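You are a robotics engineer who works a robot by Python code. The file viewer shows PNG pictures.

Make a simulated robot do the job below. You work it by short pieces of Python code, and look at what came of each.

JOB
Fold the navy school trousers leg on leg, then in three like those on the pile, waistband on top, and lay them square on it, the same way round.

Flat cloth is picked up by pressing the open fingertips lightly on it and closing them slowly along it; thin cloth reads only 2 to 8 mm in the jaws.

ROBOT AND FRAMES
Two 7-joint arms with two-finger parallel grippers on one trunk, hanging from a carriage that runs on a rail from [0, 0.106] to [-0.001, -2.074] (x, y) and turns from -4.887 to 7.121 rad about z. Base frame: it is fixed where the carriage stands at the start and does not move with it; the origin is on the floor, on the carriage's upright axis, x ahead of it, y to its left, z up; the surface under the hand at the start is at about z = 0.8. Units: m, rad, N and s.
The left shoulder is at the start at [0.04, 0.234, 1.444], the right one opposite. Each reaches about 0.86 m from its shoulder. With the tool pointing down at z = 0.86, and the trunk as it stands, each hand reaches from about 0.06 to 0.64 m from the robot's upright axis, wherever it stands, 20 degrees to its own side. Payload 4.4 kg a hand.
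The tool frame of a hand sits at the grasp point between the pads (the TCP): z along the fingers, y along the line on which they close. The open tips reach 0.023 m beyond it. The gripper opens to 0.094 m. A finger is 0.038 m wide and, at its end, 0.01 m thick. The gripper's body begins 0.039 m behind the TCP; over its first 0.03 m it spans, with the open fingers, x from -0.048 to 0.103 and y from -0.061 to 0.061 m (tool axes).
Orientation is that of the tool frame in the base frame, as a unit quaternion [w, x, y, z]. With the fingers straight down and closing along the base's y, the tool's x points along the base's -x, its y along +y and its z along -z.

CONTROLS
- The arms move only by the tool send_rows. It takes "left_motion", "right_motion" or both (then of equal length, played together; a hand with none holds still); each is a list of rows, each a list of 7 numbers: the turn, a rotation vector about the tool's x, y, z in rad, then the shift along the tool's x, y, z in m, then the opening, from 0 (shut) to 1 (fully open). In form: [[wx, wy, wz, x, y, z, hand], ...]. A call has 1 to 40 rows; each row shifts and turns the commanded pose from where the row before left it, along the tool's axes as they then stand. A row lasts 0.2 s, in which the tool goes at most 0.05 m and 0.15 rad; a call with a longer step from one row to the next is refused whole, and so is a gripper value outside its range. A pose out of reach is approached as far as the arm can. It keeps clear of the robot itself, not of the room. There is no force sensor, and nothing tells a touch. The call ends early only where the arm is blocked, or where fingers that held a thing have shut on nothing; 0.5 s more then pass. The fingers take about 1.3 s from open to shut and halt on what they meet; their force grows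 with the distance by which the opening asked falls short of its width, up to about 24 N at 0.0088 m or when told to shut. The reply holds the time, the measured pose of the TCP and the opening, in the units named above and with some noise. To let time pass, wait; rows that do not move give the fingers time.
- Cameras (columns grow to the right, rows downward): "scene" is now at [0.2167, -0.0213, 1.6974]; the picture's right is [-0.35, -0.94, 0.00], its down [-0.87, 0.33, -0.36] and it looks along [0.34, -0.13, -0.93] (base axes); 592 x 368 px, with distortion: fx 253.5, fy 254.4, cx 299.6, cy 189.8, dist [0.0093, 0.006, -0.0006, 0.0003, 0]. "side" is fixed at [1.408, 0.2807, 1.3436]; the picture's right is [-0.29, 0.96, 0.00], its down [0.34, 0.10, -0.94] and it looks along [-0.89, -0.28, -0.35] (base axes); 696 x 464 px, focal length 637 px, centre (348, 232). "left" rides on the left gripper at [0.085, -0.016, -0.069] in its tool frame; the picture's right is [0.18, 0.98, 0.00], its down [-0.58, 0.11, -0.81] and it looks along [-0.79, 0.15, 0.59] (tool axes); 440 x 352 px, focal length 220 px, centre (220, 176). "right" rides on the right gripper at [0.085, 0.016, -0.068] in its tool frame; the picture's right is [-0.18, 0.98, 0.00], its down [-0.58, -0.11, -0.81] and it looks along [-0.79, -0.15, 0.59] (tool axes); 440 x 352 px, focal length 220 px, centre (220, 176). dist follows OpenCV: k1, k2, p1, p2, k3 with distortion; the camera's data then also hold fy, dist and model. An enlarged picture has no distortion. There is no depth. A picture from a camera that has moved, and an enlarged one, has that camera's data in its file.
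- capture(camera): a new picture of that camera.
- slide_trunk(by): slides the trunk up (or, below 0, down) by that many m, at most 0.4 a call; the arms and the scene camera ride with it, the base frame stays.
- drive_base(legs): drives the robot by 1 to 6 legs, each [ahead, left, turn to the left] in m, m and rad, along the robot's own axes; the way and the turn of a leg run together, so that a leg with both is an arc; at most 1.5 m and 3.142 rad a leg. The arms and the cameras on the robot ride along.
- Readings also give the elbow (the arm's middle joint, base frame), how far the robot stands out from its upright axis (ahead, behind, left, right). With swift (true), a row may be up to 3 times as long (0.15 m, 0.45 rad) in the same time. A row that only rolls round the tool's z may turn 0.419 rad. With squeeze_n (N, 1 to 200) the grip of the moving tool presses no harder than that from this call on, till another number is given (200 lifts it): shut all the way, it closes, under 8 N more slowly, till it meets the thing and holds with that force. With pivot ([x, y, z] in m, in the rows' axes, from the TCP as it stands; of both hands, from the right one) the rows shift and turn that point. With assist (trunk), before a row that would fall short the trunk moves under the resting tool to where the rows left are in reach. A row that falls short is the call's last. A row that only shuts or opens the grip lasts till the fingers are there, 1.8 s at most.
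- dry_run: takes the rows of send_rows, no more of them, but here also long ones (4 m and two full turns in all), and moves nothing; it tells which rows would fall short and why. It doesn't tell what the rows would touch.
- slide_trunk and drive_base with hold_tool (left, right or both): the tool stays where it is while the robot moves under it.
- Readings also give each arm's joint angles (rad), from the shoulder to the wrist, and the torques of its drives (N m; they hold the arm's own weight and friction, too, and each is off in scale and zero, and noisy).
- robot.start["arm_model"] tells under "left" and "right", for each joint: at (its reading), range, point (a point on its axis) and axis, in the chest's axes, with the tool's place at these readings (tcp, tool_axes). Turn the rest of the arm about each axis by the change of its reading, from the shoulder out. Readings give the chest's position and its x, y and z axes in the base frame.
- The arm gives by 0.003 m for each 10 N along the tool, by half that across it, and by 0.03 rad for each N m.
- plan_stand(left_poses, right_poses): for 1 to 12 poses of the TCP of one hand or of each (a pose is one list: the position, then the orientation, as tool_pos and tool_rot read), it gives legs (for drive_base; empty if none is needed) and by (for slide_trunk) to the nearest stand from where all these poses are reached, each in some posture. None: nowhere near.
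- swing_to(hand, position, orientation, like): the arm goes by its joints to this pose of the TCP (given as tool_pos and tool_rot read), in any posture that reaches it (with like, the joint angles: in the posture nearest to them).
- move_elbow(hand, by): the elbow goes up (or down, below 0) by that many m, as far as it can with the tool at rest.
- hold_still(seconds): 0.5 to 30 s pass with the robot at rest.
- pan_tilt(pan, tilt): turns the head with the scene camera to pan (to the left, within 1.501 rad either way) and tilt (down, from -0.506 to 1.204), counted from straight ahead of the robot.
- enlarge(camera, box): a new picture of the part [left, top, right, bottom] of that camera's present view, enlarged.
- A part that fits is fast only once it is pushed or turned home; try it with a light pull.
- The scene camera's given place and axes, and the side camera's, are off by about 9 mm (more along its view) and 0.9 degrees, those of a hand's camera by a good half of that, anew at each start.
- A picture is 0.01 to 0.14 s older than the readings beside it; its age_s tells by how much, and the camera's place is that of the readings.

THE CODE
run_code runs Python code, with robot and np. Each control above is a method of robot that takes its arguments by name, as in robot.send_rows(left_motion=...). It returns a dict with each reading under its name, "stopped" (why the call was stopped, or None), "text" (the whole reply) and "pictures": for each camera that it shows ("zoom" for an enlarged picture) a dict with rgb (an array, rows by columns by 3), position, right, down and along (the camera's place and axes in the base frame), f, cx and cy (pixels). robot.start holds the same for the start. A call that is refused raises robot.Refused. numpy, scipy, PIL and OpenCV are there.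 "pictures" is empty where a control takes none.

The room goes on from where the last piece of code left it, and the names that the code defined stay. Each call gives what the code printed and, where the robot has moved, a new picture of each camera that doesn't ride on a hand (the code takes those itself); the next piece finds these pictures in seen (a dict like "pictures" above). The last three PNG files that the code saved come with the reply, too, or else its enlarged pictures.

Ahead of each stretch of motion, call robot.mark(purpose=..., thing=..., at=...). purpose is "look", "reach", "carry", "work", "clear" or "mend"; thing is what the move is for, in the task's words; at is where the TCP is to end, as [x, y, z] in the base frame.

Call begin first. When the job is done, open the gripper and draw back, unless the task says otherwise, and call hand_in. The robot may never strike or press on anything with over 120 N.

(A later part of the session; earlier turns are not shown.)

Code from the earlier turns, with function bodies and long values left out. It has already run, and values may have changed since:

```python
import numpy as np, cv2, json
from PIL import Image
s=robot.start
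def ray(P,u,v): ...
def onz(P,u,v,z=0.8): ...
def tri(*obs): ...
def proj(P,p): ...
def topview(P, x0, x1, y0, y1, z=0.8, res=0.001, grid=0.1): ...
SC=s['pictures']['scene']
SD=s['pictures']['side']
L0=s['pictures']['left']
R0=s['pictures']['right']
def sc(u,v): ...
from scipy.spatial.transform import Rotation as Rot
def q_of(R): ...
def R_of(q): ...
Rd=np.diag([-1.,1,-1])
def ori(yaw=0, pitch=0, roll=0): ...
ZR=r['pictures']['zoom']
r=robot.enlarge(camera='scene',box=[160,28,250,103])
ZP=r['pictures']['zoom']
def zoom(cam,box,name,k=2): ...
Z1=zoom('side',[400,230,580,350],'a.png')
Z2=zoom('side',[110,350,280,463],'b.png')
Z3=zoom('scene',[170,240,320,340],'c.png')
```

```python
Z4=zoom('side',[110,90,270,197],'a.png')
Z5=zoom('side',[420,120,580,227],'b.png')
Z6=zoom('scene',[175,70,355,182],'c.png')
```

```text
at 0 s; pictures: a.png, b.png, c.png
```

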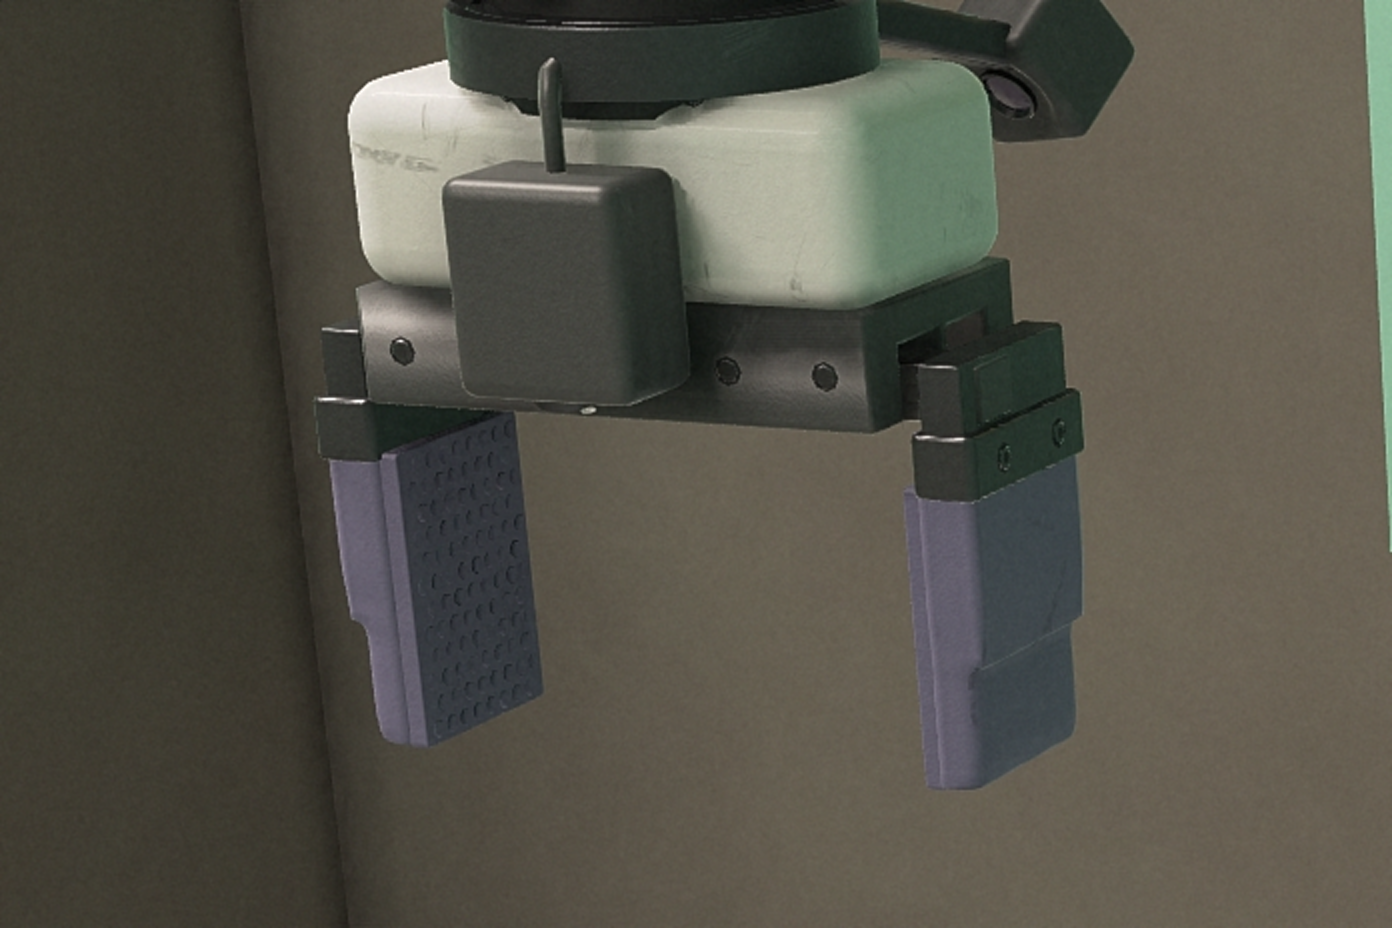

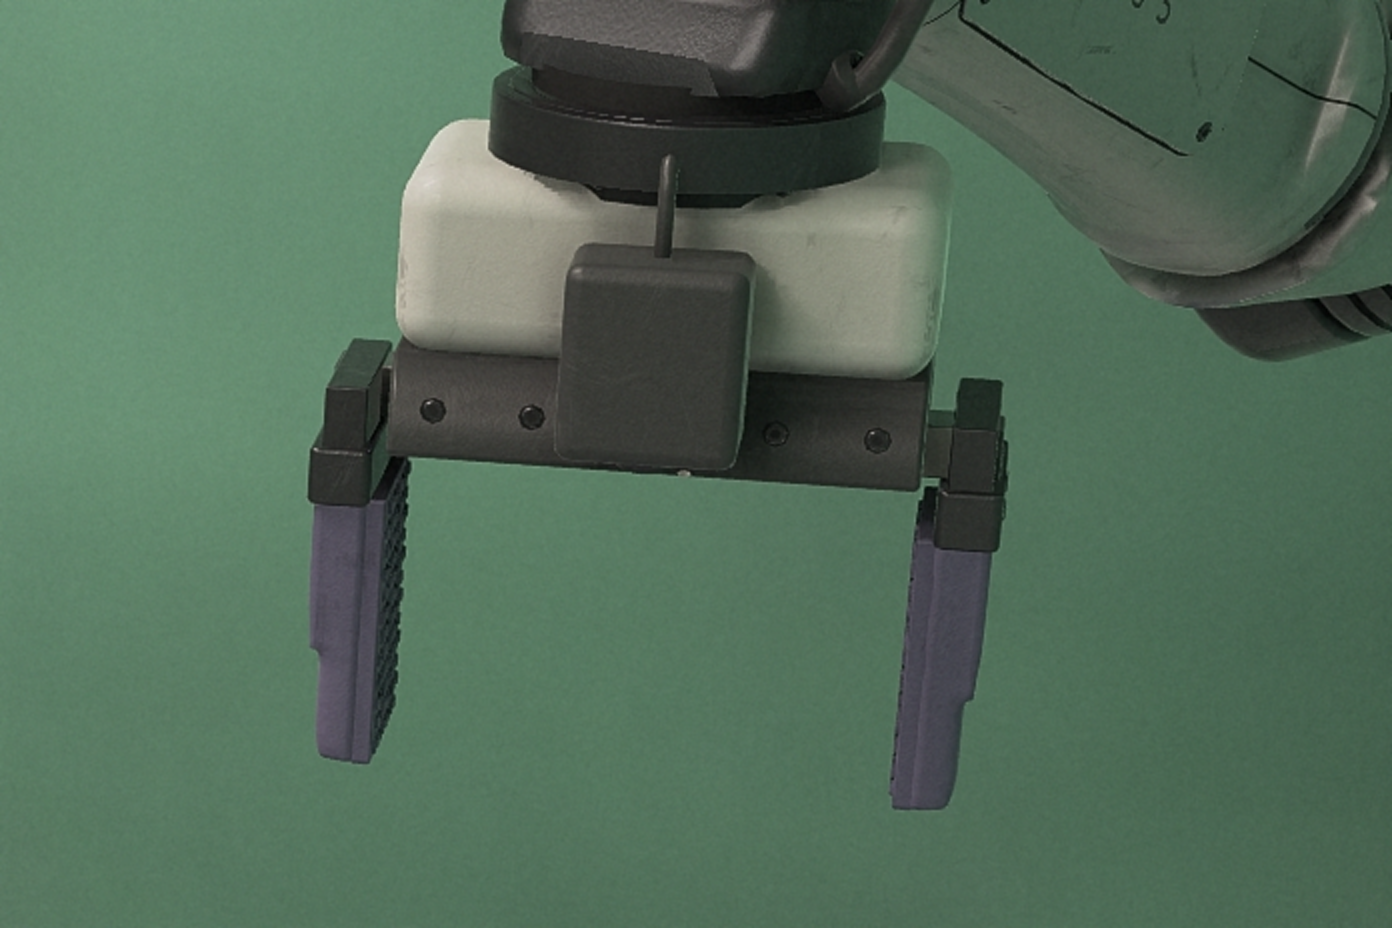

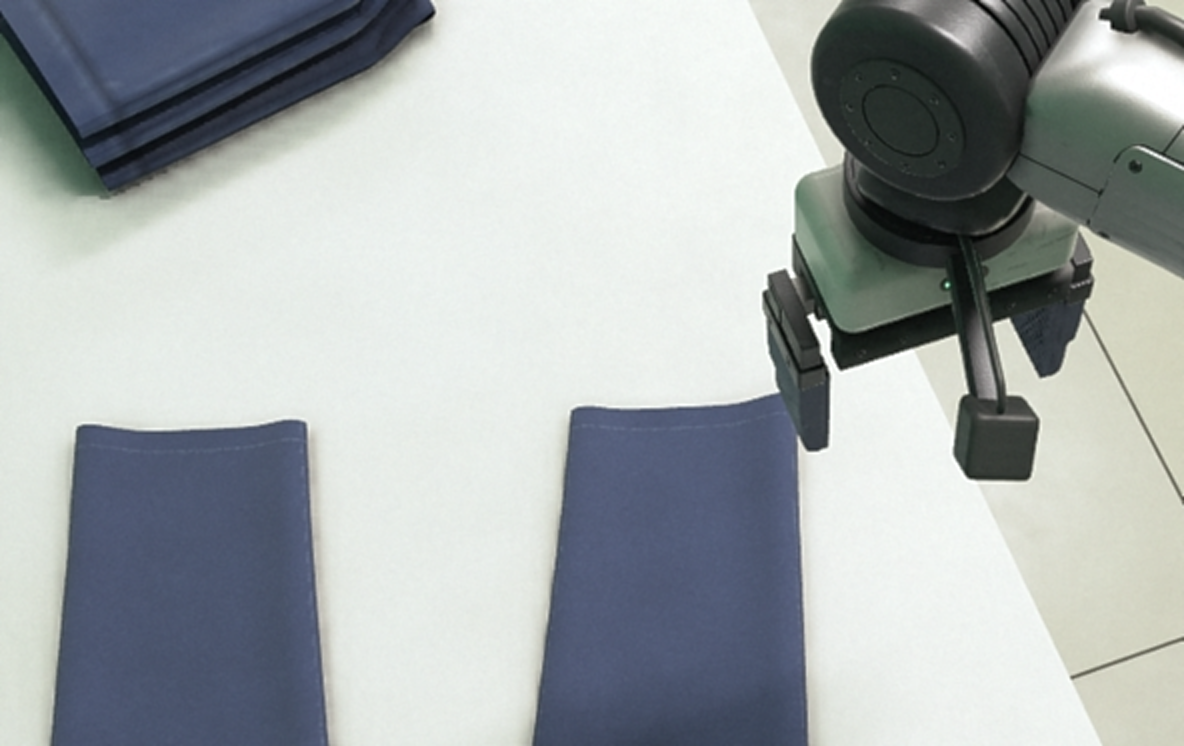

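```python
from scipy.optimize import least_squares
def h(u,v,k=2): return ((u+0.5)/k-0.5,(v+0.5)/k-0.5)
def corr(P,c):
    # c: rot(3, camera axes), shift(3, camera axes)
    A=np.stack([P['right'],P['down'],P['along']],1)
    U,_,Vt=np.linalg.svd(A);A=U@Vt
    B=A@Rot.from_rotvec(c[:3]).as_matrix()
    Q=dict(P);Q['right'],Q['down'],Q['along']=B[:,0],B[:,1],B[:,2];Q['position']=np.array(P['position'])+A@c[3:]
    return Q
rt=np.array(s['right_tool_pos']);lt=np.array(s['left_tool_pos'])
def tip(t,dx,dy): return t+np.array([dx,dy,-0.023])
known=[('side',Z4,h(430,745),tip(rt,.019,-.047)),('side',Z4,h(542,693),tip(rt,-.019,-.047)),('side',Z4,h(928,786),tip(rt,.019,.047)),
('side',Z5,h(369,763),tip(lt,.019,-.047)),('side',Z5,h(893,807),tip(lt,.019,.047)),
('scene',Z6,h(828,447),tip(rt,-.019,.047)),('scene',Z6,h(1040,377),tip(rt,-.019,-.047)),('scene',Z3,h(320,100),tip(lt,-.019,-.056)),
('left',L0,h(234,177),tip(lt,-.019,-.047)),('left',L0,h(258,292),tip(lt,.019,-.047)),('left',L0,h(648,243),tip(lt,-.019,.047)),('left',L0,h(582,335),tip(lt,.019,.047)),
('right',R0,h(221,239),tip(rt,-.019,-.047)),('right',R0,h(289,330),tip(rt,.019,-.047)),('right',R0,h(617,168),tip(rt,-.019,.047)),('right',R0,h(601,283),tip(rt,.019,.047))]
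free={'hRo':[('side',Z2,h(207,452)),('right',R0,h(457,208))],
'hRi':[('side',Z2,h(783,762)),('right',R0,h(589,216)),('scene',Z6,h(571,410))],
'hLi':[('right',R0,h(739,230)),('left',L0,h(262,398)),('scene',Z6,h(306,423))],
'hLo':[('right',R0,h(857,244)),('left',L0,h(356,421)),('scene',Z6,h(77,428))],
'crotch':[('side',Z1,h(322,603)),('scene',Z3,h(546,188))],
'wmid':[('side',Z1,h(575,375)),('scene',Z3,h(538,567))],
'wL':[('side',Z1,h(1147,422)),('scene',Z3,h(195,716))],
'wR':[('side',Z1,h(215,176)),('scene',Z3,h(857,668))],
'nL':[('side',Z1,h(1129,815)),('scene',Z3,h(103,222)),('left',L0,h(606,62))],
'tc':[('side',SD,(285,226)),('scene',SC,h(1017,797,2.5))],
'pR':[('right',ZR,(131,180)),('scene',ZP,h(953,428))]}
# table edges: (cam,P,uv,edge)
edges=[('scene',SC,h(655,30,2.5),'R'),('scene',SC,h(1017,797,2.5),'R'),('scene',Z6,h(750,0),'R'),('scene',Z6,h(1103,745),'R'),('side',Z2,h(275,0),'R'),('side',Z2,h(0,240),'R'),('side',SD,(285,226),'R'),
('right',R0,h(292,0),'R'),('right',R0,h(454,426),'R'),
('side',Z1,h(0,57),'N'),('side',Z1,h(1391,195),'N'),('scene',SC,h(1017,797,2.5),'N'),('scene',SC,h(757,919,2.5),'N'),
('left',L0,h(812,0),'L'),('left',L0,h(486,458),'L'),('side',SD,(594,256),'L'),('side',SD,(626,463),'L'),('scene',SC,h(278,121,2.5),'L'),('scene',SC,h(408,919,2.5),'L'),
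('scene',SC,h(278,121,2.5),'F'),('scene',SC,h(655,30,2.5),'F')]
cams=['scene','side','left','right'];names=list(free)
def unpack(x):
    return {c:x[6*i:6*i+6] for i,c in enumerate(cams)},{n:x[24+3*i:27+3*i] for i,n in enumerate(names)},x[24+3*len(names):]
def res(x):
    C,Pn,T=unpack(x);r=[]
    for c in cams:
        k=1 if c in('scene','side') else .55
        r+=list(C[c][:3]/(0.0157*k*0.7))+list(C[c][3:]/(0.008*k))
    def e(c,P,uv,p,sg):
        o,d=ray(corr(P,C[c]),*uv);return list(np.cross(p-o,d)/sg)
    for c,P,uv,p in known: r+=e(c,P,uv,p,0.0015)
    for n in names:
        for c,P,uv in free[n]: r+=e(c,P,uv,Pn[n],0.002 if n!='pR' else 0.005)
    zt,ang,R_,N_,L_,F_=T
    for c,P,uv,ed in edges:
        p=onz(corr(P,C[c]),*uv,zt);px=p[0]*np.cos(ang)+p[1]*np.sin(ang);py=-p[0]*np.sin(ang)+p[1]*np.cos(ang)
        r.append({'R':py-R_,'N':px-N_,'L':py-L_,'F':px-F_}[ed]/0.003)
    r.append((Pn['tc'][2]-zt)/0.001)
    for n in['hRo','hRi','hLi','hLo']: r.append((Pn[n][2]-zt-0.009)/0.003)
    r.append((Pn['wmid'][2]-zt-0.005)/0.003);r.append((Pn['crotch'][2]-zt-0.007)/0.003)
    return np.array(r)
x0=np.concatenate([np.zeros(24)]+[tri(*[(P,*uv) for c,P,uv in free[n]])[0] for n in names]+[[0.8,0,-0.31,0.02,0.44,1.53]])
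sol=least_squares(res,x0);CAL,PT,TB=unpack(sol.x)
print(sol.cost,np.abs(sol.fun).max());print(CAL);print(PT);print(TB)
cov=np.linalg.inv(sol.jac.T@sol.jac);print(np.sqrt(np.diag(cov))[-9:])
zt=TB[0]
ZPc=corr(ZP,CAL['scene'])
for n,uv,z in [('bottom nearleft',(455,695),zt+.004),('bottom crotch',(870,497),zt+.004),('bottom nearright',(953,428),zt+.008)]:
    print(n,onz(ZPc,*h(*uv),z))
for H in [0.06,0.075,0.09]:
    print(H,[onz(ZPc,*h(*uv),zt+H) for uv in [(415,612),(840,388),(920,297),(715,52),(268,385),(218,293)]])
```

```text
16.47680955826568 1.9503503361191006
{'scene': array([-0.0102,  0.011 ,  0.0027, -0.0031,  0.004 ,  0.0041]), 'side': array([ 0.0005,  0.0059,  0.0074,  0.0008, -0.0056, -0.0032]), 'left': array([-0.005 ,  0.0005, -0.0032,  0.0003, -0.0018,  0.0086]), 'right': array([-0.0068, -0.0021,  0.009 ,  0.0043,  0.0011,  0.0063])}
{'hRo': array([ 0.7742, -0.2228,  0.809 ]), 'hRi': array([ 0.8141, -0.0912,  0.8059]), 'hLi': array([0.8633, 0.0663, 0.8058]), 'hLo': array([0.9058, 0.1962, 0.808 ]), 'crotch': array([0.3468, 0.1421, 0.8031]), 'wmid': array([0.2004, 0.1869, 0.8031]), 'wL': array([0.1975, 0.3312, 0.8069]), 'wR': array([0.1181, 0.0748, 0.8143]), 'nL': array([0.4023, 0.3284, 0.8045]), 'tc': array([ 0.0031, -0.3076,  0.7983]), 'pR': array([ 1.147 , -0.1004,  0.8071])}
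[ 0.7983 -0.0014 -0.3079  0.001   0.4288  1.4926]
[0.0206 0.0041 0.0159 0.0018 0.0029 0.0025 0.0029 0.0024 0.0062]
bottom nearleft [1.0837 0.1404 0.8023]
bottom crotch [ 1.127  -0.0555  0.8023]
bottom nearright [ 1.1483 -0.1008  0.8063]
0.06 [array([1.0761, 0.1366, 0.8583]), array([ 1.1314, -0.0572,  0.8583]), array([ 1.1691, -0.1032,  0.8583]), array([ 1.3429, -0.0571,  0.8583]), array([1.2171, 0.1692, 0.8583]), array([1.2761, 0.1793, 0.8583])]
0.075 [array([1.0606, 0.1338, 0.8733]), array([ 1.1149, -0.0565,  0.8733]), array([ 1.152 , -0.1017,  0.8733]), array([ 1.3226, -0.0564,  0.8733]), array([1.1991, 0.1658, 0.8733]), array([1.257 , 0.1757, 0.8733])]
0.09 [array([1.0451, 0.131 , 0.8883]), array([ 1.0985, -0.0558,  0.8883]), array([ 1.1348, -0.1001,  0.8883]), array([ 1.3023, -0.0557,  0.8883]), array([1.181 , 0.1624, 0.8883]), array([1.2379, 0.1722, 0.8883])]
at 0 s; pictures: none, as the robot has not moved
```

```python
AM=s['arm_model']
def fk(hand,q):
    m=AM[hand];R=np.eye(3);p=np.zeros(3);pts=[];axs=[]
    for i in range(7):
        a=np.array(m['axis'][i]);a=a/np.linalg.norm(a);c=np.array(m['point'][i])
        pts.append(R@c+p);axs.append(R@a)
        Ri=Rot.from_rotvec(a*(q[i]-m['at'][i])).as_matrix()
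        p=p+R@(c-Ri@c);R=R@Ri
    return R@np.array(m['tcp'])+p,R@np.array(m['tool_axes']).T,np.array(pts),np.array(axs)
def Rz(d): return Rot.from_euler('z',d,degrees=True).as_matrix()
def ik(hand,p,R,stand,q0=None,elb=None,w=0.02):
    yc,hd,cz=stand;B=Rz(hd);o=np.array([0,yc,cz])
    pl=B.T@(np.array(p)-o);Rl=B.T@R
    m=AM[hand];lo,hi=np.array(m['range']).T
    q0=np.clip(np.array(m['at'] if q0 is None else q0),lo+1e-3,hi-1e-3)
    def f(q):
        a,b,pts,_=fk(hand,q)
        r=list(a-pl)+list(0.2*Rot.from_matrix(b@Rl.T).as_rotvec())+list(0.001*(q-q0))
        if elb is not None: r.append(w*(pts[3][2]+cz-elb))
        return r
    so=least_squares(f,q0,bounds=(lo,hi));a,b,pts,_=fk(hand,so.x)
    return so.x,np.linalg.norm(a-pl),np.degrees(Rot.from_matrix(b@Rl.T).magnitude()),(B@pts.T).T+o
SDc=corr(SD,CAL['side']);SCc=corr(SC,CAL['scene'])
print('wall',onz(SDc,52,350,0),onz(SDc,72,335,0),onz(SDc,0,339,0))
print('chest corner',tri((SDc,334,22),(SCc,*h(1045,868,2.5))))
o,d=ray(SDc,405,26);print(o+d*(0.08-o[0])/d[0], o+d*(0.0-o[0])/d[0])
O=np.array([0.158,0.203,0]);ang=-17.35;A_=Rz(ang)[:,0];N_=Rz(ang)[:,1];ZT=0.7985
def TN(t,n,z=0): return O+t*A_+n*N_+np.array([0,0,ZT+z])
def tn(p): p=np.array(p)-O; return np.array([p@A_,p@N_,p[2]-ZT])
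print({k:tn(v) for k,v in PT.items()})
r=robot.dry_run(left_motion=[[0,0,0,0.05,0,0.05,1]]);print(r['text'],[k for k in r])
Z7=zoom('side',[300,0,520,147],'a.png')
```

```text
wall [-0.4028 -1.5199  0.    ] [-0.5277 -1.5237  0.    ] [-0.4153 -1.792   0.    ]
chest corner (array([ 0.0854, -0.1442,  1.2935]), [0.0004611930238365128, 0.00046119302383653245])
[0.08   0.0042 1.2867] [ 0.     -0.0125  1.2829]
{'hRo': array([ 0.7152, -0.2227,  0.0105]), 'hRi': array([ 0.714 , -0.0852,  0.0074]), 'hLi': array([0.714 , 0.0799, 0.0073]), 'hLo': array([0.7158, 0.2165, 0.0095]), 'crotch': array([ 0.1984, -0.0018,  0.0046]), 'wmid': array([ 0.0453, -0.0027,  0.0046]), 'wL': array([-0.0005,  0.1342,  0.0084]), 'wR': array([ 0.0001, -0.1343,  0.0158]), 'nL': array([0.1958, 0.1926, 0.006 ]), 'tc': array([ 0.0044, -0.5336, -0.0002]), 'pR': array([1.0345, 0.0054, 0.0086])}
every row is in reach ['stopped', 'text', 'every row is in reach', 'pictures']
at 0 s; pictures: scene, side, a.png
```

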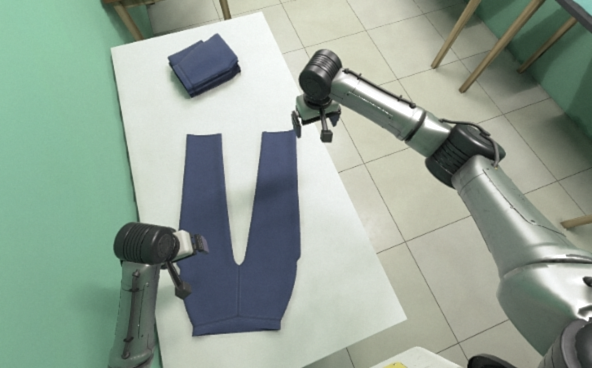

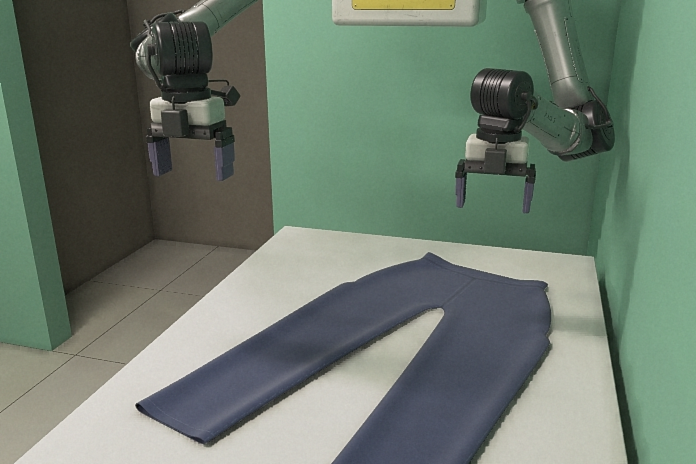

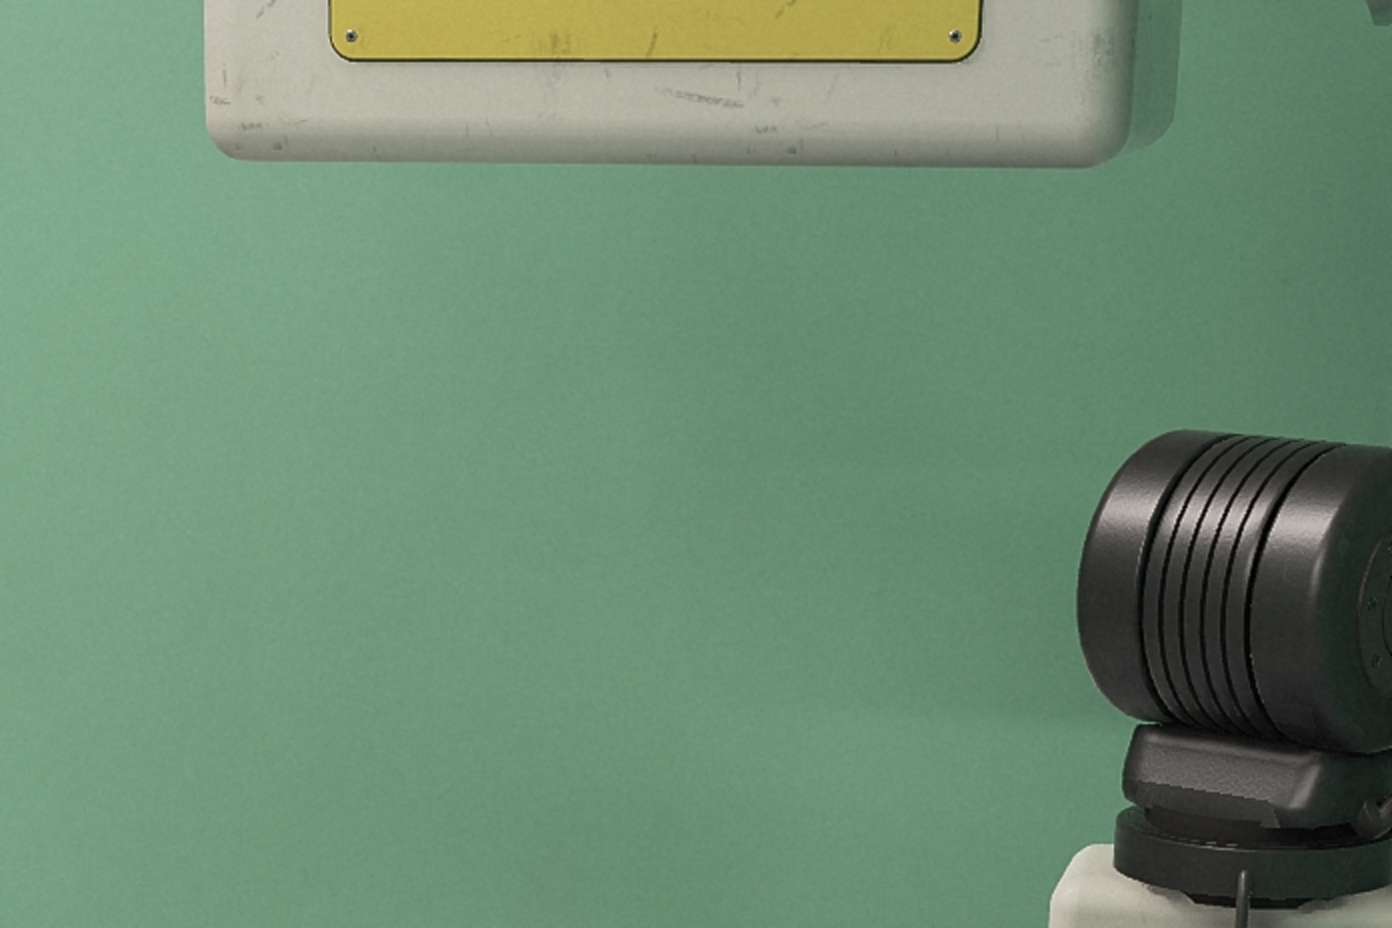

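```python
def view(P,o,ang,t0,t1,n0,n1,z,res=0.001,grid=0.05):
    # right = +t, up = +n
    a=Rz(ang)[:,0];n=Rz(ang)[:,1]
    ts=np.arange(t0,t1,res);ns=np.arange(n1,n0,-res)
    Nn,T=np.meshgrid(ns,ts,indexing='ij')
    p=np.array([o[0],o[1],z])+T[...,None]*a+Nn[...,None]*n
    uv=proj(P,p).astype(np.float32)
    im=cv2.remap(P['rgb'],uv[...,0],uv[...,1],cv2.INTER_CUBIC).copy()
    im=(255*(im/255.)**0.75).astype(np.uint8)
    for x in np.arange(np.ceil(t0/grid)*grid,t1,grid):
        c=int(round((x-t0)/res)); im[::4,c:c+1]=(255,0,0); cv2.putText(im,'%.2f'%x,(c+2,12),0,0.4,(255,0,0),1)
    for y in np.arange(np.ceil(n0/grid)*grid,n1,grid):
        r=int(round((n1-y)/res)); im[r:r+1,::4]=(255,0,0); cv2.putText(im,'%.2f'%y,(2,r-2),0,0.4,(255,0,0),1)
    return im
def zc(cam,box,name=None,k=2): return corr(zoom(cam,box,name,k),CAL[cam])
Zt=zc('scene',[130,110,370,350])
Image.fromarray(view(Zt,O,ang,-0.06,0.8,-0.28,0.28,ZT+0.007,res=0.0007)).save('a.png')
Image.fromarray(view(SDc,O,ang,-0.06,0.8,-0.28,0.28,ZT+0.007,res=0.0007)).save('b.png')
```

```text
at 0 s; pictures: a.png, b.png
```

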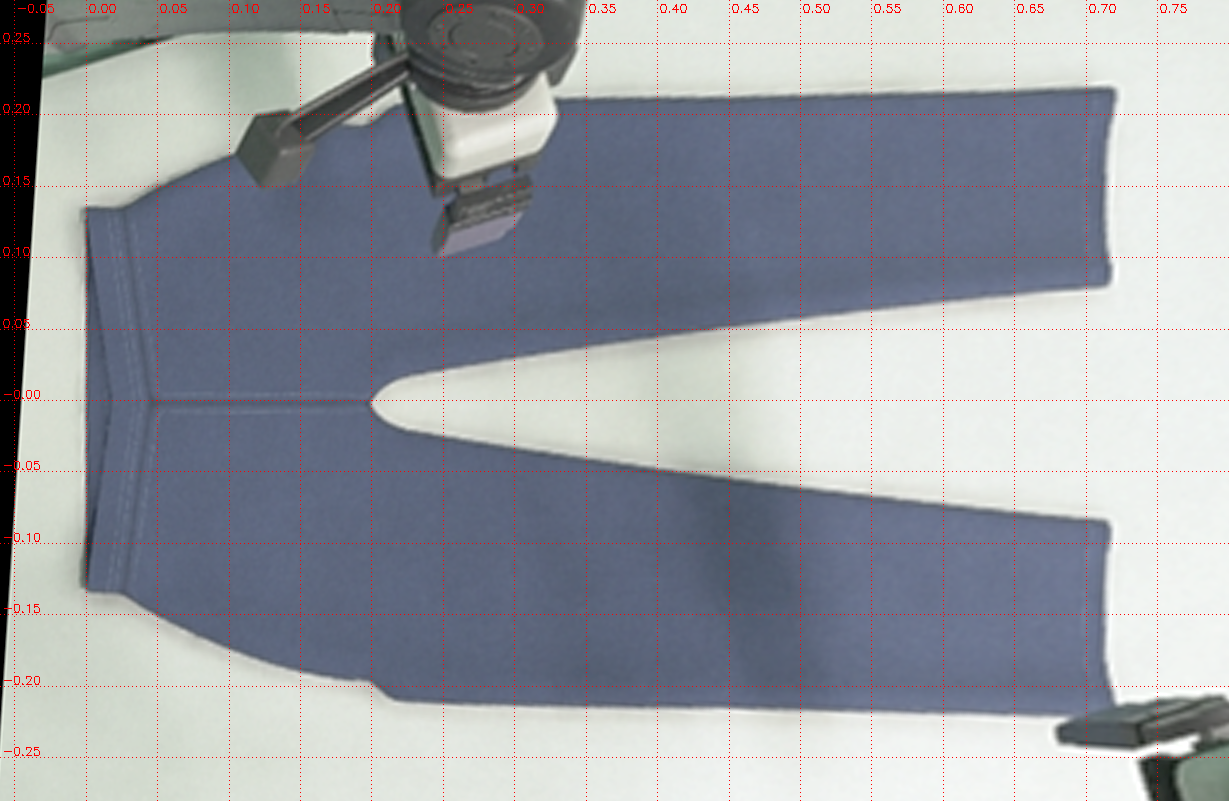

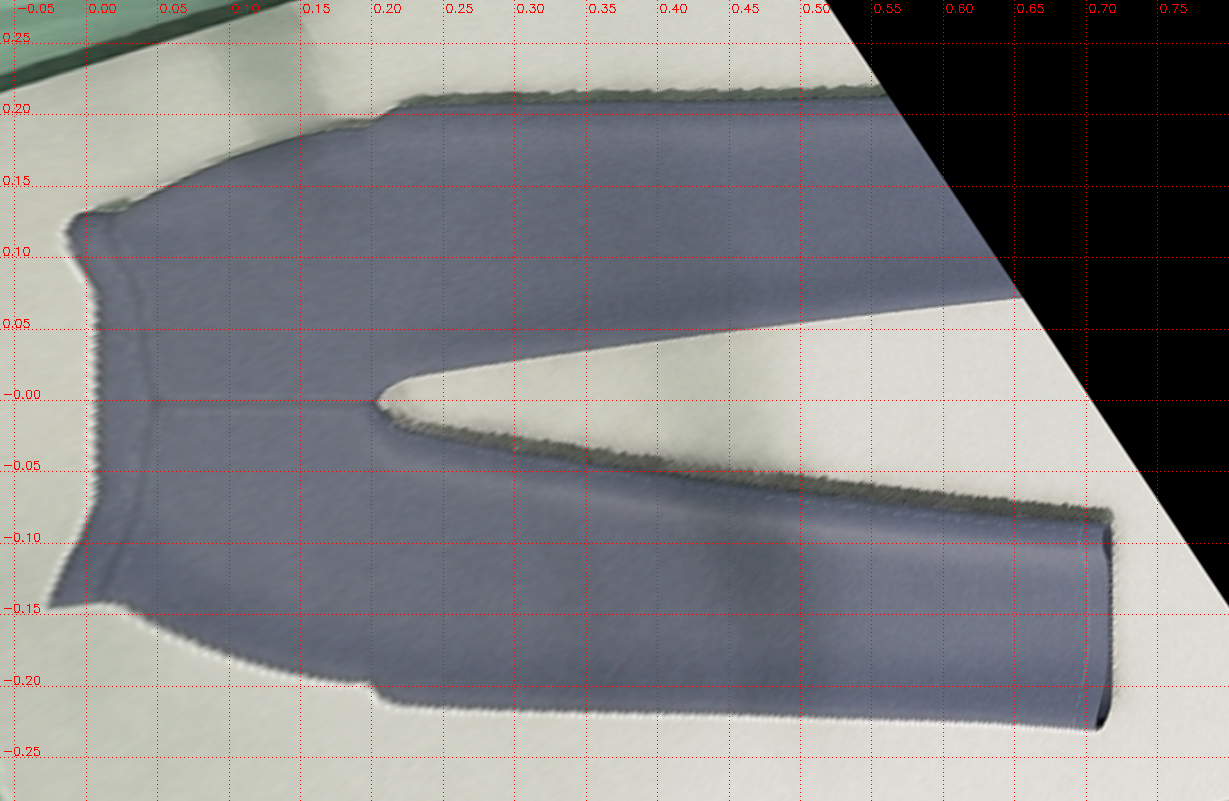

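```python
def rot(ax,d): return Rot.from_rotvec(np.radians(d)*np.asarray(ax,float)/np.linalg.norm(ax)).as_matrix()
TIP=0.023
def tcp(tipp,R): return np.asarray(tipp)-TIP*R[:,2]
NC=-0.002
def fold1(th,tL=0.078,rL=0.133,tR=0.665,rR=0.187,pR=15,leanL=30,leanR=38,hL=0.115,hR=0.13,zend=0.027,z0=0.001):
    f=th/180;c,sn=np.cos(np.radians(th)),np.sin(np.radians(th))
    sm=np.clip((f-0.15)/0.75,0,1);sm=sm*sm*(3-2*sm)
    zb=z0+(zend-z0)*f
    R0=ori(ang+22);seam=-R0[:,0]
    RL=rot(A_,th)@rot(seam,-(th-leanL*sm))@R0
    RR=rot(A_,leanR*sm)@ori(ang+1,pR)
    return (tcp(TN(tL,NC+rL*c,zb+(hL-zend/2)*sn),RL),RL),(tcp(TN(tR,NC+rR*c,zb+(hR-zend/2)*sn),RR),RR)
def loc(p,stand): return Rz(stand[1]).T@(np.array(p)-[0,stand[0],stand[2]])
for th in [0,45,90,135,180]:
    (pl,Rl),(pr,Rr)=fold1(th);print(th,pl,Rl[:,2],-Rl[:,0],pr,Rr[:,2])
for stand in [(-0.05,55,1.2),(0.0,55,1.2),(0.03,50,1.2),(0.05,45,1.18),(0.1,40,1.18),(0.1,50,1.2),(0.0,65,1.2)]:
  print(stand)
  for pR in [0,15,25]:
    (pl,Rl),(pr,Rr)=fold1(0,pR=pR);w=pr-0.162*Rr[:,2];print('  R dist',pR,np.linalg.norm(loc(w,stand)-[0.04,-0.2344,0]).round(3),end='')
  print()
  for th in [0,90,180]:
    (pl,Rl),(pr,Rr)=fold1(th);q,e,ea,pts=ik('left',pl,Rl,stand,elb=1.0)
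    print('  L',th,q.round(2),round(e,4),round(ea,1),'elb',pts[3].round(2),loc(pts[3],stand).round(2),'wr',loc(pts[5],stand).round(2))
```

```text
0 [0.2715 0.3048 0.8225] [ 0.  0. -1.] [ 0.9967  0.0811 -0.    ] [0.8422 0.183  0.8217] [ 0.2484 -0.0729 -0.9659]
45 [0.2538 0.268  0.8999] [ 0.2645 -0.0188 -0.9642] [ 0.964  -0.0237  0.2649] [0.8257 0.13   0.9106] [ 0.2576 -0.0432 -0.9653]
90 [0.2223 0.1752 0.9347] [ 0.4173  0.1142 -0.9016] [ 0.885  -0.2765  0.3746] [ 0.7845 -0.0018  0.9502] [ 0.333   0.1981 -0.9219]
135 [0.1932 0.0817 0.9102] [ 0.4601  0.2787 -0.843 ] [ 0.806  -0.5293  0.2649] [ 0.7433 -0.1336  0.9197] [ 0.4094  0.4426 -0.7978]
180 [0.1849 0.042  0.8454] [ 0.317   0.3866 -0.866 ] [ 0.7733 -0.6341 -0.    ] [ 0.7266 -0.1871  0.8429] [ 0.4254  0.4939 -0.7584]
(-0.05, 55, 1.2)
  R dist 0 0.747  R dist 15 0.717  R dist 25 0.701
  L 0 [ 0.9   0.23 -1.34  1.64  0.92 -1.66  0.42] 0.0 0.0 elb [-0.04  0.39  0.97] [ 0.34  0.29 -0.23] wr [ 0.45 -0.02 -0.22]
  L 90 [ 0.93  0.24 -1.46  2.3   0.63 -1.75  0.59] 0.0 0.0 elb [-0.04  0.4   0.98] [ 0.34  0.29 -0.22] wr [ 0.26 -0.01 -0.12]
  L 180 [ 0.08 -0.03 -1.44  2.13 -0.48 -2.01 -0.45] 0.0 0.0 elb [-0.12  0.12  0.83] [ 0.07  0.19 -0.37] wr [ 0.1  -0.09 -0.21]
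(0.0, 55, 1.2)
  R dist 0 0.726  R dist 15 0.694  R dist 25 0.677
  L 0 [ 0.91  0.18 -1.42  1.7   0.93 -1.66  0.56] 0.0 0.0 elb [-0.03  0.43  0.97] [ 0.34  0.27 -0.23] wr [ 0.41 -0.05 -0.22]
  L 90 [ 0.95  0.12 -1.55  2.3   0.6  -1.82  0.73] 0.0 0.0 elb [-0.    0.42  0.98] [ 0.35  0.25 -0.22] wr [ 0.22 -0.04 -0.12]
  L 180 [-0.87 -0.39 -1.01  2.06 -1.14 -1.21 -1.07] 0.0 0.0 elb [-0.17 -0.13  0.97] [-0.21  0.07 -0.23] wr [ 0.06 -0.12 -0.21]
(0.03, 50, 1.2)
  R dist 0 0.73  R dist 15 0.697  R dist 25 0.68
  L 0 [ 0.91  0.24 -1.45  1.8   0.93 -1.66  0.7 ] 0.0 0.0 elb [-0.01  0.47  0.97] [ 0.33  0.29 -0.23] wr [ 0.39 -0.03 -0.22]
  L 90 [ 0.95  0.09 -1.59  2.34  0.58 -1.88  0.87] 0.0 0.0 elb [0.04 0.45 0.98] [ 0.35  0.24 -0.22] wr [ 0.2  -0.04 -0.12]
  L 180 [-0.87 -0.38 -1.05  2.02 -1.21 -1.25 -0.93] 0.0 0.0 elb [-0.19 -0.09  0.97] [-0.21  0.07 -0.23] wr [ 0.05 -0.13 -0.21]
(0.05, 45, 1.18)
  R dist 0 0.733  R dist 15 0.7  R dist 25 0.682
  L 0 [ 0.97  0.3  -1.49  1.91  0.99 -1.66  0.86] 0.0 0.0 elb [0.02 0.51 0.97] [ 0.34  0.31 -0.21] wr [ 0.37 -0.01 -0.2 ]
  L 90 [ 1.01  0.06 -1.6   2.38  0.65 -1.96  1.03] 0.0 0.0 elb [0.09 0.46 0.98] [ 0.36  0.22 -0.2 ] wr [ 0.18 -0.03 -0.1 ]
  L 180 [-0.87 -0.4  -1.1   2.03 -1.28 -1.32 -0.84] 0.0 0.0 elb [-0.19 -0.05  0.95] [-0.21  0.06 -0.23] wr [ 0.04 -0.14 -0.19]
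(0.1, 40, 1.18)
  R dist 0 0.733  R dist 15 0.698  R dist 25 0.679
  L 0 [ 0.97  0.28 -1.55  1.98  0.98 -1.66  1.05] 0.0 0.0 elb [0.07 0.56 0.97] [ 0.34  0.31 -0.21] wr [ 0.34 -0.02 -0.2 ]
  L 90 [ 1.06 -0.06 -1.68  2.36  0.69 -2.01  1.26] 0.0 0.0 elb [0.16 0.47 1.  ] [ 0.36  0.18 -0.18] wr [ 0.15 -0.06 -0.1 ]
  L 180 [-0.81 -0.4  -1.19  1.91 -1.33 -1.45 -0.64] 0.0 0.0 elb [-0.19  0.02  0.94] [-0.19  0.06 -0.24] wr [ 0.02 -0.18 -0.19]
(0.1, 50, 1.2)
  R dist 0 0.707  R dist 15 0.672  R dist 25 0.653
  L 0 [ 0.92  0.13 -1.56  1.83  0.93 -1.66  0.88] 0.0 0.0 elb [0.03 0.52 0.97] [ 0.34  0.25 -0.23] wr [ 0.33 -0.08 -0.22]
  L 90 [ 0.94 -0.11 -1.69  2.28  0.57 -1.96  1.02] 0.0 0.0 elb [0.09 0.46 0.98] [ 0.34  0.16 -0.22] wr [ 0.14 -0.08 -0.12]
  L 180 [-0.87 -0.36 -1.18  1.87 -1.31 -1.31 -0.72] 0.0 0.0 elb [-0.19 -0.02  0.97] [-0.21  0.07 -0.23] wr [-0.01 -0.18 -0.21]
(0.0, 65, 1.2)
  R dist 0 0.699  R dist 15 0.666  R dist 25 0.648
  L 0 [ 0.91  0.01 -1.45  1.57  0.91 -1.66  0.43] 0.0 0.0 elb [-0.04  0.39  0.97] [ 0.34  0.21 -0.23] wr [ 0.39 -0.12 -0.22]
  L 90 [ 0.95  0.01 -1.57  2.22  0.62 -1.76  0.61] 0.0 0.0 elb [-0.04  0.4   0.98] [ 0.35  0.21 -0.22] wr [ 0.21 -0.07 -0.12]
  L 180 [-0.88 -0.35 -1.06  2.04 -1.1  -1.19 -1.18] 0.0 0.0 elb [-0.16 -0.16  0.97] [-0.21  0.08 -0.23] wr [ 0.04 -0.13 -0.21]
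at 0 s; pictures: none, as the robot has not moved
```

```python
def boxd(p):
    d=np.maximum(np.abs(p-np.array([0,0,0.0]))-np.array([0.09,0.15,0.16]),0);return np.linalg.norm(d)
def family(hand,p,R,stand,n=9):
    out=[];q0=None
    for e in np.linspace(0.86,stand[2]+0.12,n):
        q,er,ea,pts=ik(hand,p,R,stand,q0=q0,elb=e,w=0.01)
        if er<0.001 and ea<0.5:
            q0=q;lp=[loc(x,stand) for x in pts]
            ch=min([boxd(lp[3]+(lp[5]-lp[3])*f) for f in np.linspace(0,1,8)])
            out.append((pts[3],ch,q))
    return out
def show(hand,p,R,stand):
    F=family(hand,p,R,stand)
    if not F: return 'none'
    return ' | '.join('%s ch%.2f j2 %.2f j6 %.2f'%(f[0].round(2),f[1],f[2][1],f[2][5]) for f in [F[0],F[len(F)//2],F[-1]])
for stand in [(-0.15,80,1.17),(-0.12,72,1.17),(-0.08,70,1.2),(-0.15,70,1.12),(-0.2,65,1.15)]:
  print(stand)
  for pR in [15,25]:
    (pl,Rl),(pr,Rr)=fold1(0,pR=pR,tR=0.655);w=pr-0.162*Rr[:,2];print('  R dist',pR,np.linalg.norm(loc(w,stand)-[0.04,-0.2344,0]).round(3),end='')
  print()
  for th in [0,90,180]:
    (pl,Rl),(pr,Rr)=fold1(th,leanL=10);print('  L',th,show('left',pl,Rl,stand))
```

```text
(-0.15, 80, 1.17)
  R dist 15 0.683  R dist 25 0.667
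  L 0 [-0.01  0.15  0.95] ch0.21 j2 -0.40 j6 -1.77 | [-0.04  0.22  1.01] ch0.26 j2 -0.27 j6 -1.55 | [-0.    0.23  1.15] ch0.29 j2 -0.40 j6 -0.99
  L 90 [-0.09  0.13  0.88] ch0.21 j2 -0.20 j6 -1.94 | [-0.15  0.28  1.05] ch0.27 j2 0.05 j6 -1.32 | [-0.09  0.27  1.27] ch0.27 j2 -0.11 j6 -0.59
  L 180 [-0.11  0.13  0.88] ch0.11 j2 -0.13 j6 -2.01 | [-0.06  0.25  1.06] ch0.11 j2 -0.20 j6 -1.48 | [0.   0.23 1.2 ] ch0.11 j2 -0.40 j6 -1.01
(-0.12, 72, 1.17)
  R dist 15 0.686  R dist 25 0.671
  L 0 [-0.02  0.18  0.91] ch0.22 j2 -0.27 j6 -1.90 | [-0.05  0.3   1.03] ch0.29 j2 -0.06 j6 -1.48 | [0.04 0.27 1.21] ch0.29 j2 -0.37 j6 -0.74
  L 90 [-0.08  0.18  0.87] ch0.21 j2 -0.10 j6 -1.98 | [-0.13  0.34  1.06] ch0.25 j2 0.15 j6 -1.34 | [-0.07  0.32  1.27] ch0.25 j2 -0.02 j6 -0.64
  L 180 [-0.08  0.2   0.89] ch0.10 j2 -0.08 j6 -2.01 | [-0.01  0.29  1.06] ch0.10 j2 -0.18 j6 -1.51 | [0.05 0.25 1.21] ch0.10 j2 -0.40 j6 -1.01
(-0.08, 70, 1.2)
  R dist 15 0.681  R dist 25 0.665
  L 0 [-0.03  0.2   0.91] ch0.21 j2 -0.23 j6 -1.89 | [-0.05  0.34  1.04] ch0.29 j2 -0.04 j6 -1.43 | [0.06 0.3  1.23] ch0.29 j2 -0.40 j6 -0.64
  L 90 [-0.09  0.19  0.88] ch0.18 j2 -0.08 j6 -1.95 | [-0.1   0.38  1.07] ch0.21 j2 0.13 j6 -1.33 | [-0.02  0.35  1.3 ] ch0.21 j2 -0.11 j6 -0.62
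  L 180 [-0.07  0.21  0.89] ch0.08 j2 -0.09 j6 -2.01 | [0.02 0.31 1.07] ch0.08 j2 -0.25 j6 -1.50 | [0.07 0.29 1.17] ch0.08 j2 -0.40 j6 -1.20
(-0.15, 70, 1.12)
  R dist 15 0.696  R dist 25 0.68
  L 0 [-0.02  0.19  0.88] ch0.24 j2 -0.22 j6 -1.97 | [-0.05  0.29  1.01] ch0.31 j2 -0.00 j6 -1.52 | [0.02 0.26 1.18] ch0.30 j2 -0.24 j6 -0.85
  L 90 [-0.07  0.2   0.86] ch0.24 j2 -0.05 j6 -2.01 | [-0.13  0.33  1.03] ch0.28 j2 0.21 j6 -1.39 | [-0.1   0.31  1.22] ch0.28 j2 0.14 j6 -0.78
  L 180 [-0.06  0.22  0.89] ch0.13 j2 -0.05 j6 -2.01 | [-0.02  0.29  1.04] ch0.13 j2 -0.09 j6 -1.56 | [0.04 0.23 1.22] ch0.13 j2 -0.31 j6 -0.93
(-0.2, 65, 1.15)
  R dist 15 0.747  R dist 25 0.734
  L 0 [-0.01  0.16  0.91] ch0.24 j2 -0.14 j6 -1.89 | [-0.05  0.25  1.01] ch0.31 j2 0.09 j6 -1.53 | [0.03 0.23 1.19] ch0.32 j2 -0.16 j6 -0.82
  L 90 [-0.08  0.16  0.87] ch0.24 j2 0.03 j6 -1.99 | [-0.14  0.29  1.04] ch0.31 j2 0.36 j6 -1.35 | [-0.1   0.29  1.25] ch0.32 j2 0.24 j6 -0.67
  L 180 [-0.09  0.18  0.88] ch0.19 j2 0.10 j6 -2.01 | [-0.05  0.27  1.05] ch0.19 j2 0.09 j6 -1.52 | [0.05 0.21 1.25] ch0.19 j2 -0.22 j6 -0.83
at 0 s; pictures: none, as the robot has not moved
```

```python
from scipy.spatial.transform import Slerp
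ST={}
CMD={}
def upd(r,sync=()):
    ST.update({k:v for k,v in r.items() if k not in('pictures',)})
    for hd in sync: CMD[hd]=[np.array(ST[hd+'_tool_pos']),R_of(ST[hd+'_tool_rot']),CMD.get(hd,[0,0,1.0])[2]]
def rep():
    for hd in['left','right']:
        p=np.array(ST[hd+'_tool_pos']);R=R_of(ST[hd+'_tool_rot'])
        print(hd,p,'err',(p-CMD[hd][0]).round(4),round(np.degrees(Rot.from_matrix(R@CMD[hd][1].T).magnitude()),1),'gap',ST[hd+'_finger_gap'],'elb',ST[hd+'_elbow'],'q',ST[hd+'_joint angles'],'tq',ST[hd+'_joint torques'])
    print('t',ST['time'],'base',ST['robot x, y, heading'],'chest',ST['chest position'],'out',ST['stands out'],'stopped',ST['stopped'])
upd(s,['left','right'])
def seg(a,b,n,ease=True):
    out=[];sl=Slerp([0,1],Rot.from_matrix([a[1],b[1]]))
    for i in range(1,n+1):
        f=i/n
        if ease: f=0.5*f+0.5*(f*f*(3-2*f))
        out.append([a[0]+(np.array(b[0])-a[0])*f,sl(f).as_matrix(),a[2]+(b[2]-a[2])*f])
    return out
def nst(a,b,v=0.038,w=0.11): return max(1,int(np.ceil(max(np.linalg.norm(np.array(b[0])-a[0])/v,Rot.from_matrix(a[1].T@b[1]).magnitude()/w))))
def torows(a,poses):
    rows=[]
    for b in poses:
        rows.append([float(x) for x in list(Rot.from_matrix(a[1].T@b[1]).as_rotvec())+list(a[1].T@(np.array(b[0])-a[0]))+[np.clip(b[2],0,1)]]);a=b
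    return rows
def play(left=None,right=None,dry=False,quiet=False,**kw):
    args={}
    if left: args['left_motion']=torows(CMD['left'],left)
    if right: args['right_motion']=torows(CMD['right'],right)
    if dry:
        r=robot.dry_run(**args);print('DRY:',r['text']);return r
    r=robot.send_rows(**args,**kw)
    if left: CMD['left']=[np.array(left[-1][0]),left[-1][1],left[-1][2]]
    if right: CMD['right']=[np.array(right[-1][0]),right[-1][1],right[-1][2]]
    upd(r)
    if r['stopped']: print('STOPPED',r['text'])
    if not quiet: rep()
    return r
def G(w): return w/0.094
STAND1=(-0.14,73,1.14)
F1=dict(tL=0.078,tR=0.66,pR=18,leanL=10,leanR=35)
(pl,Rl),(pr,Rr)=fold1(0,**F1)
robot.mark(purpose='reach',thing='left leg of the navy trousers',at=[float(x) for x in pl])
r=robot.drive_base(legs=[[0,-0.14,0]]);upd(r,['left','right']);rep()
def pre(p,R,dz):
    yc=ST['robot x, y, heading'][1]
    q=loc(p+np.array([0,0,dz]),STAND1)+np.array([0,yc,ST['chest position'][2]])
    return [q,Rz(-STAND1[1])@R,G(0.046)]
bl=pre(pl+0.02*Rl[:,1],Rl,0.10);br=pre(pr+0.02*Rr[:,1]-0.02*A_,Rr,0.10)
n=max(nst(CMD['left'],bl),nst(CMD['right'],br));print(bl,br,n)
PL=seg(CMD['left'],bl,n);PR=seg(CMD['right'],br,n)
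play(PL,PR,dry=True)
```

```text
left [0.3894 0.0846 1.0435] err [0. 0. 0.] 0.0 gap 0.094 elb [0.113, 0.224, 1.099] q [0.127, 0.38, -0.347, 2.035, 0.44, -1.988, 0.513] tq [13.86, 2.75, 3.04, 7.25, 0.01, 0.01, 0.01]
right [ 0.5852 -0.3478  1.1171] err [0. 0. 0.] 0.0 gap 0.094 elb [0.321, -0.538, 1.255] q [0.923, 0.524, -0.974, 1.433, 0.99, -1.698, 0.702] tq [22.34, 2.26, 8.36, 5.43, 0.1, -0.14, 0.01]
t 1.6 base [-0.0036, -0.1377, 0.002] chest [0.0001, -0.1397, 1.4442] out [0.64, 0.09, 0.44, 0.48] stopped None
[array([ 0.5233, -0.2599,  1.2267]), array([[-0.3689,  0.9295,  0.    ],
       [ 0.9295,  0.3689,  0.    ],
       [ 0.    ,  0.    , -1.    ]]), 0.48936170212765956] [array([ 0.5752, -0.8223,  1.2256]), array([[-0.0108,  0.9999,  0.0035],
       [ 0.951 ,  0.0113, -0.309 ],
       [-0.309 ,  0.    , -0.9511]]), 0.48936170212765956] 15
DRY: every row is in reach
at 2 s; pictures: scene, side
```

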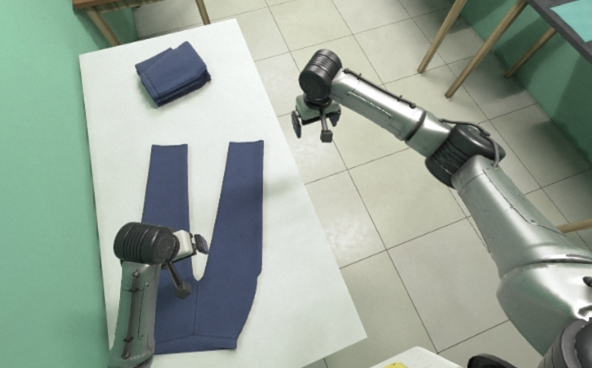

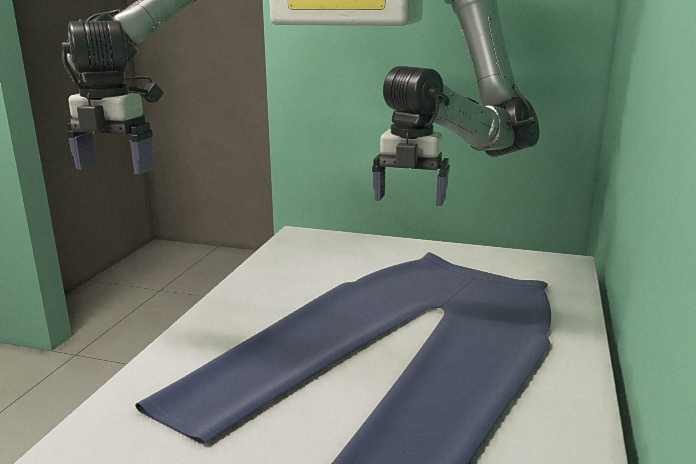

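```python
ZP2=zoom('scene',[128,35,218,110],'a.png')
play(PL,PR)
```

```text
left [ 0.5234 -0.2599  1.2268] err [0.0001 0.     0.0001] 0.5 gap 0.0462 elb [0.398, 0.038, 1.346] q [1.285, -0.072, -1.312, 1.26, 1.211, -1.742, 0.066] tq [31.1, -1.98, 7.31, 3.66, -0.04, 0.06, 0.08]
right [ 0.5758 -0.8216  1.2256] err [0.0006 0.0007 0.    ] 0.2 gap 0.0462 elb [0.27, -0.658, 1.354] q [1.1, 0.915, -0.702, 0.801, 0.724, -1.609, 1.26] tq [19.33, 8.38, 6.25, 6.12, -0.24, -0.02, 0.04]
t 5.2 base [-0.0033, -0.1378, 0.005] chest [0.0001, -0.1399, 1.4433] out [0.62, 0.09, 0.3, 0.71] stopped None
at 5 s; pictures: scene, side, a.png
```

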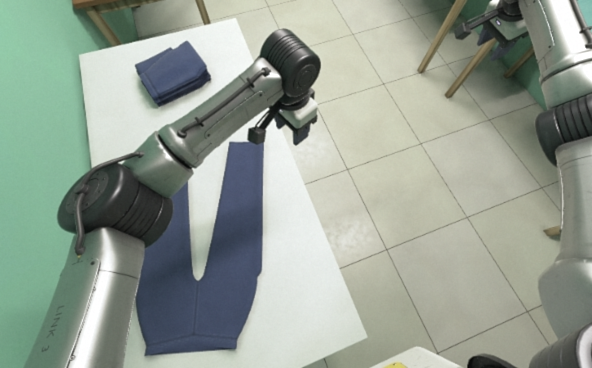

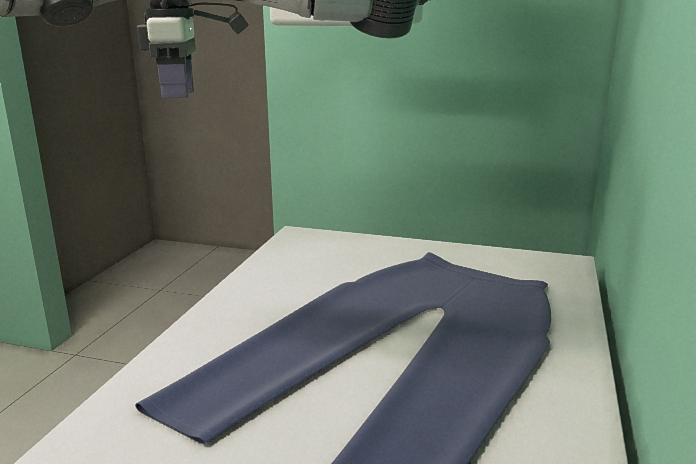

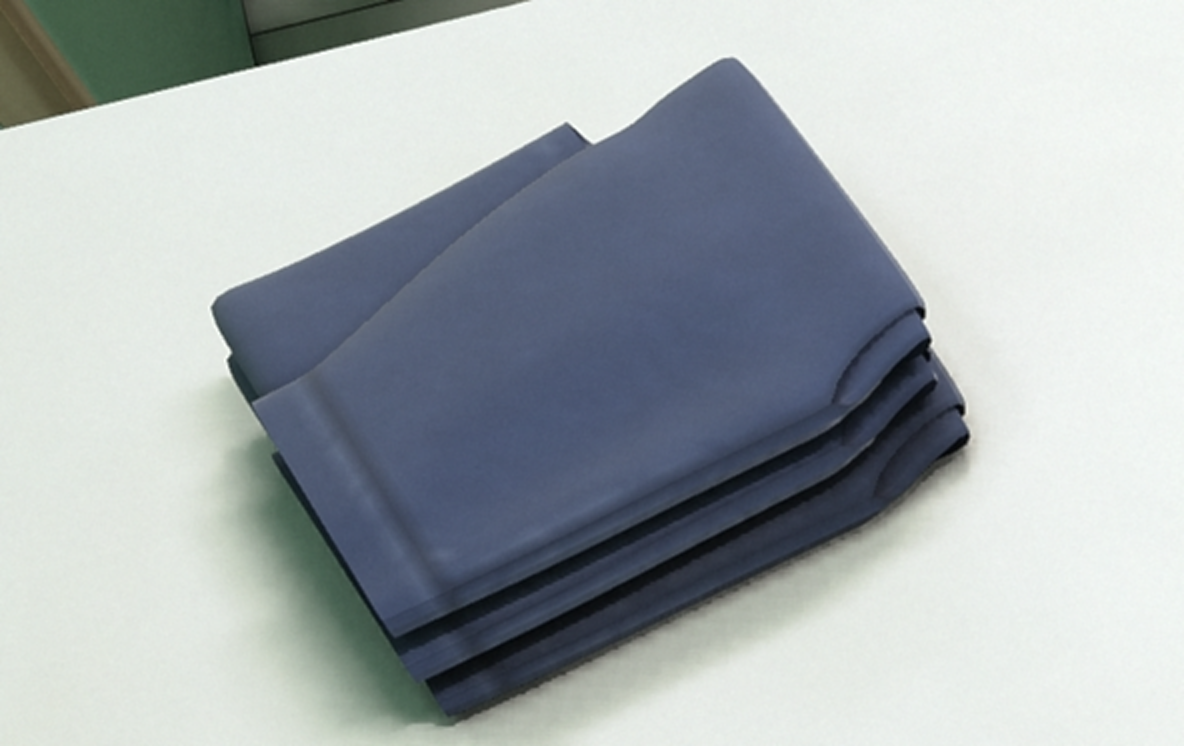

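```python
r=robot.drive_base(legs=[[0,0,float(np.radians(73))]]);upd(r,['left','right']);rep()
if not r['stopped']:
    ZA=robot.capture(camera='scene')['pictures']['scene']
    r=robot.slide_trunk(by=-0.303);upd(r,['left','right']);rep()
def cap(cam,name=None,k=2,g=0.8):
    P=robot.capture(camera=cam)['pictures'][cam]
    if name: Image.fromarray(cv2.resize((255*(P['rgb']/255.)**g).astype(np.uint8),None,fx=k,fy=k,interpolation=cv2.INTER_CUBIC)).save(name)
    return corr(P,CAL[cam])
L1=cap('left','a.png');R1=cap('right','b.png')
```

```text
left [0.2679 0.3261 1.2266] err [0. 0. 0.] 0.0 gap 0.0462 elb [-0.054, 0.294, 1.346] q [1.283, -0.072, -1.312, 1.262, 1.211, -1.742, 0.066] tq [32.32, -2.76, 7.03, 3.26, 0.05, -0.07, 0.0]
right [0.8205 0.2116 1.2256] err [0. 0. 0.] 0.0 gap 0.0462 elb [0.575, -0.033, 1.353] q [1.1, 0.915, -0.702, 0.803, 0.724, -1.609, 1.26] tq [19.37, 8.64, 6.41, 6.06, -0.18, 0.03, 0.01]
t 8.7 base [-0.0006, -0.1399, 1.276] chest [0.0001, -0.1391, 1.4433] out [0.62, 0.09, 0.3, 0.71] stopped None
left [0.2682 0.3254 0.9236] err [0. 0. 0.] 0.0 gap 0.0462 elb [-0.054, 0.294, 1.043] q [1.283, -0.072, -1.314, 1.264, 1.211, -1.74, 0.068] tq [31.02, -2.36, 7.0, 3.08, -0.02, 0.01, -0.03]
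right [0.8209 0.2113 0.9235] err [0. 0. 0.] 0.0 gap 0.0462 elb [0.575, -0.033, 1.051] q [1.098, 0.915, -0.696, 0.803, 0.721, -1.611, 1.258] tq [18.99, 7.47, 5.82, 5.76, -0.36, 0.06, -0.09]
t 13.2 base [-0.0006, -0.1399, 1.276] chest [0.0002, -0.1392, 1.1407] out [0.62, 0.09, 0.3, 0.72] stopped None
at 13 s; pictures: scene, side, a.png, b.png
```

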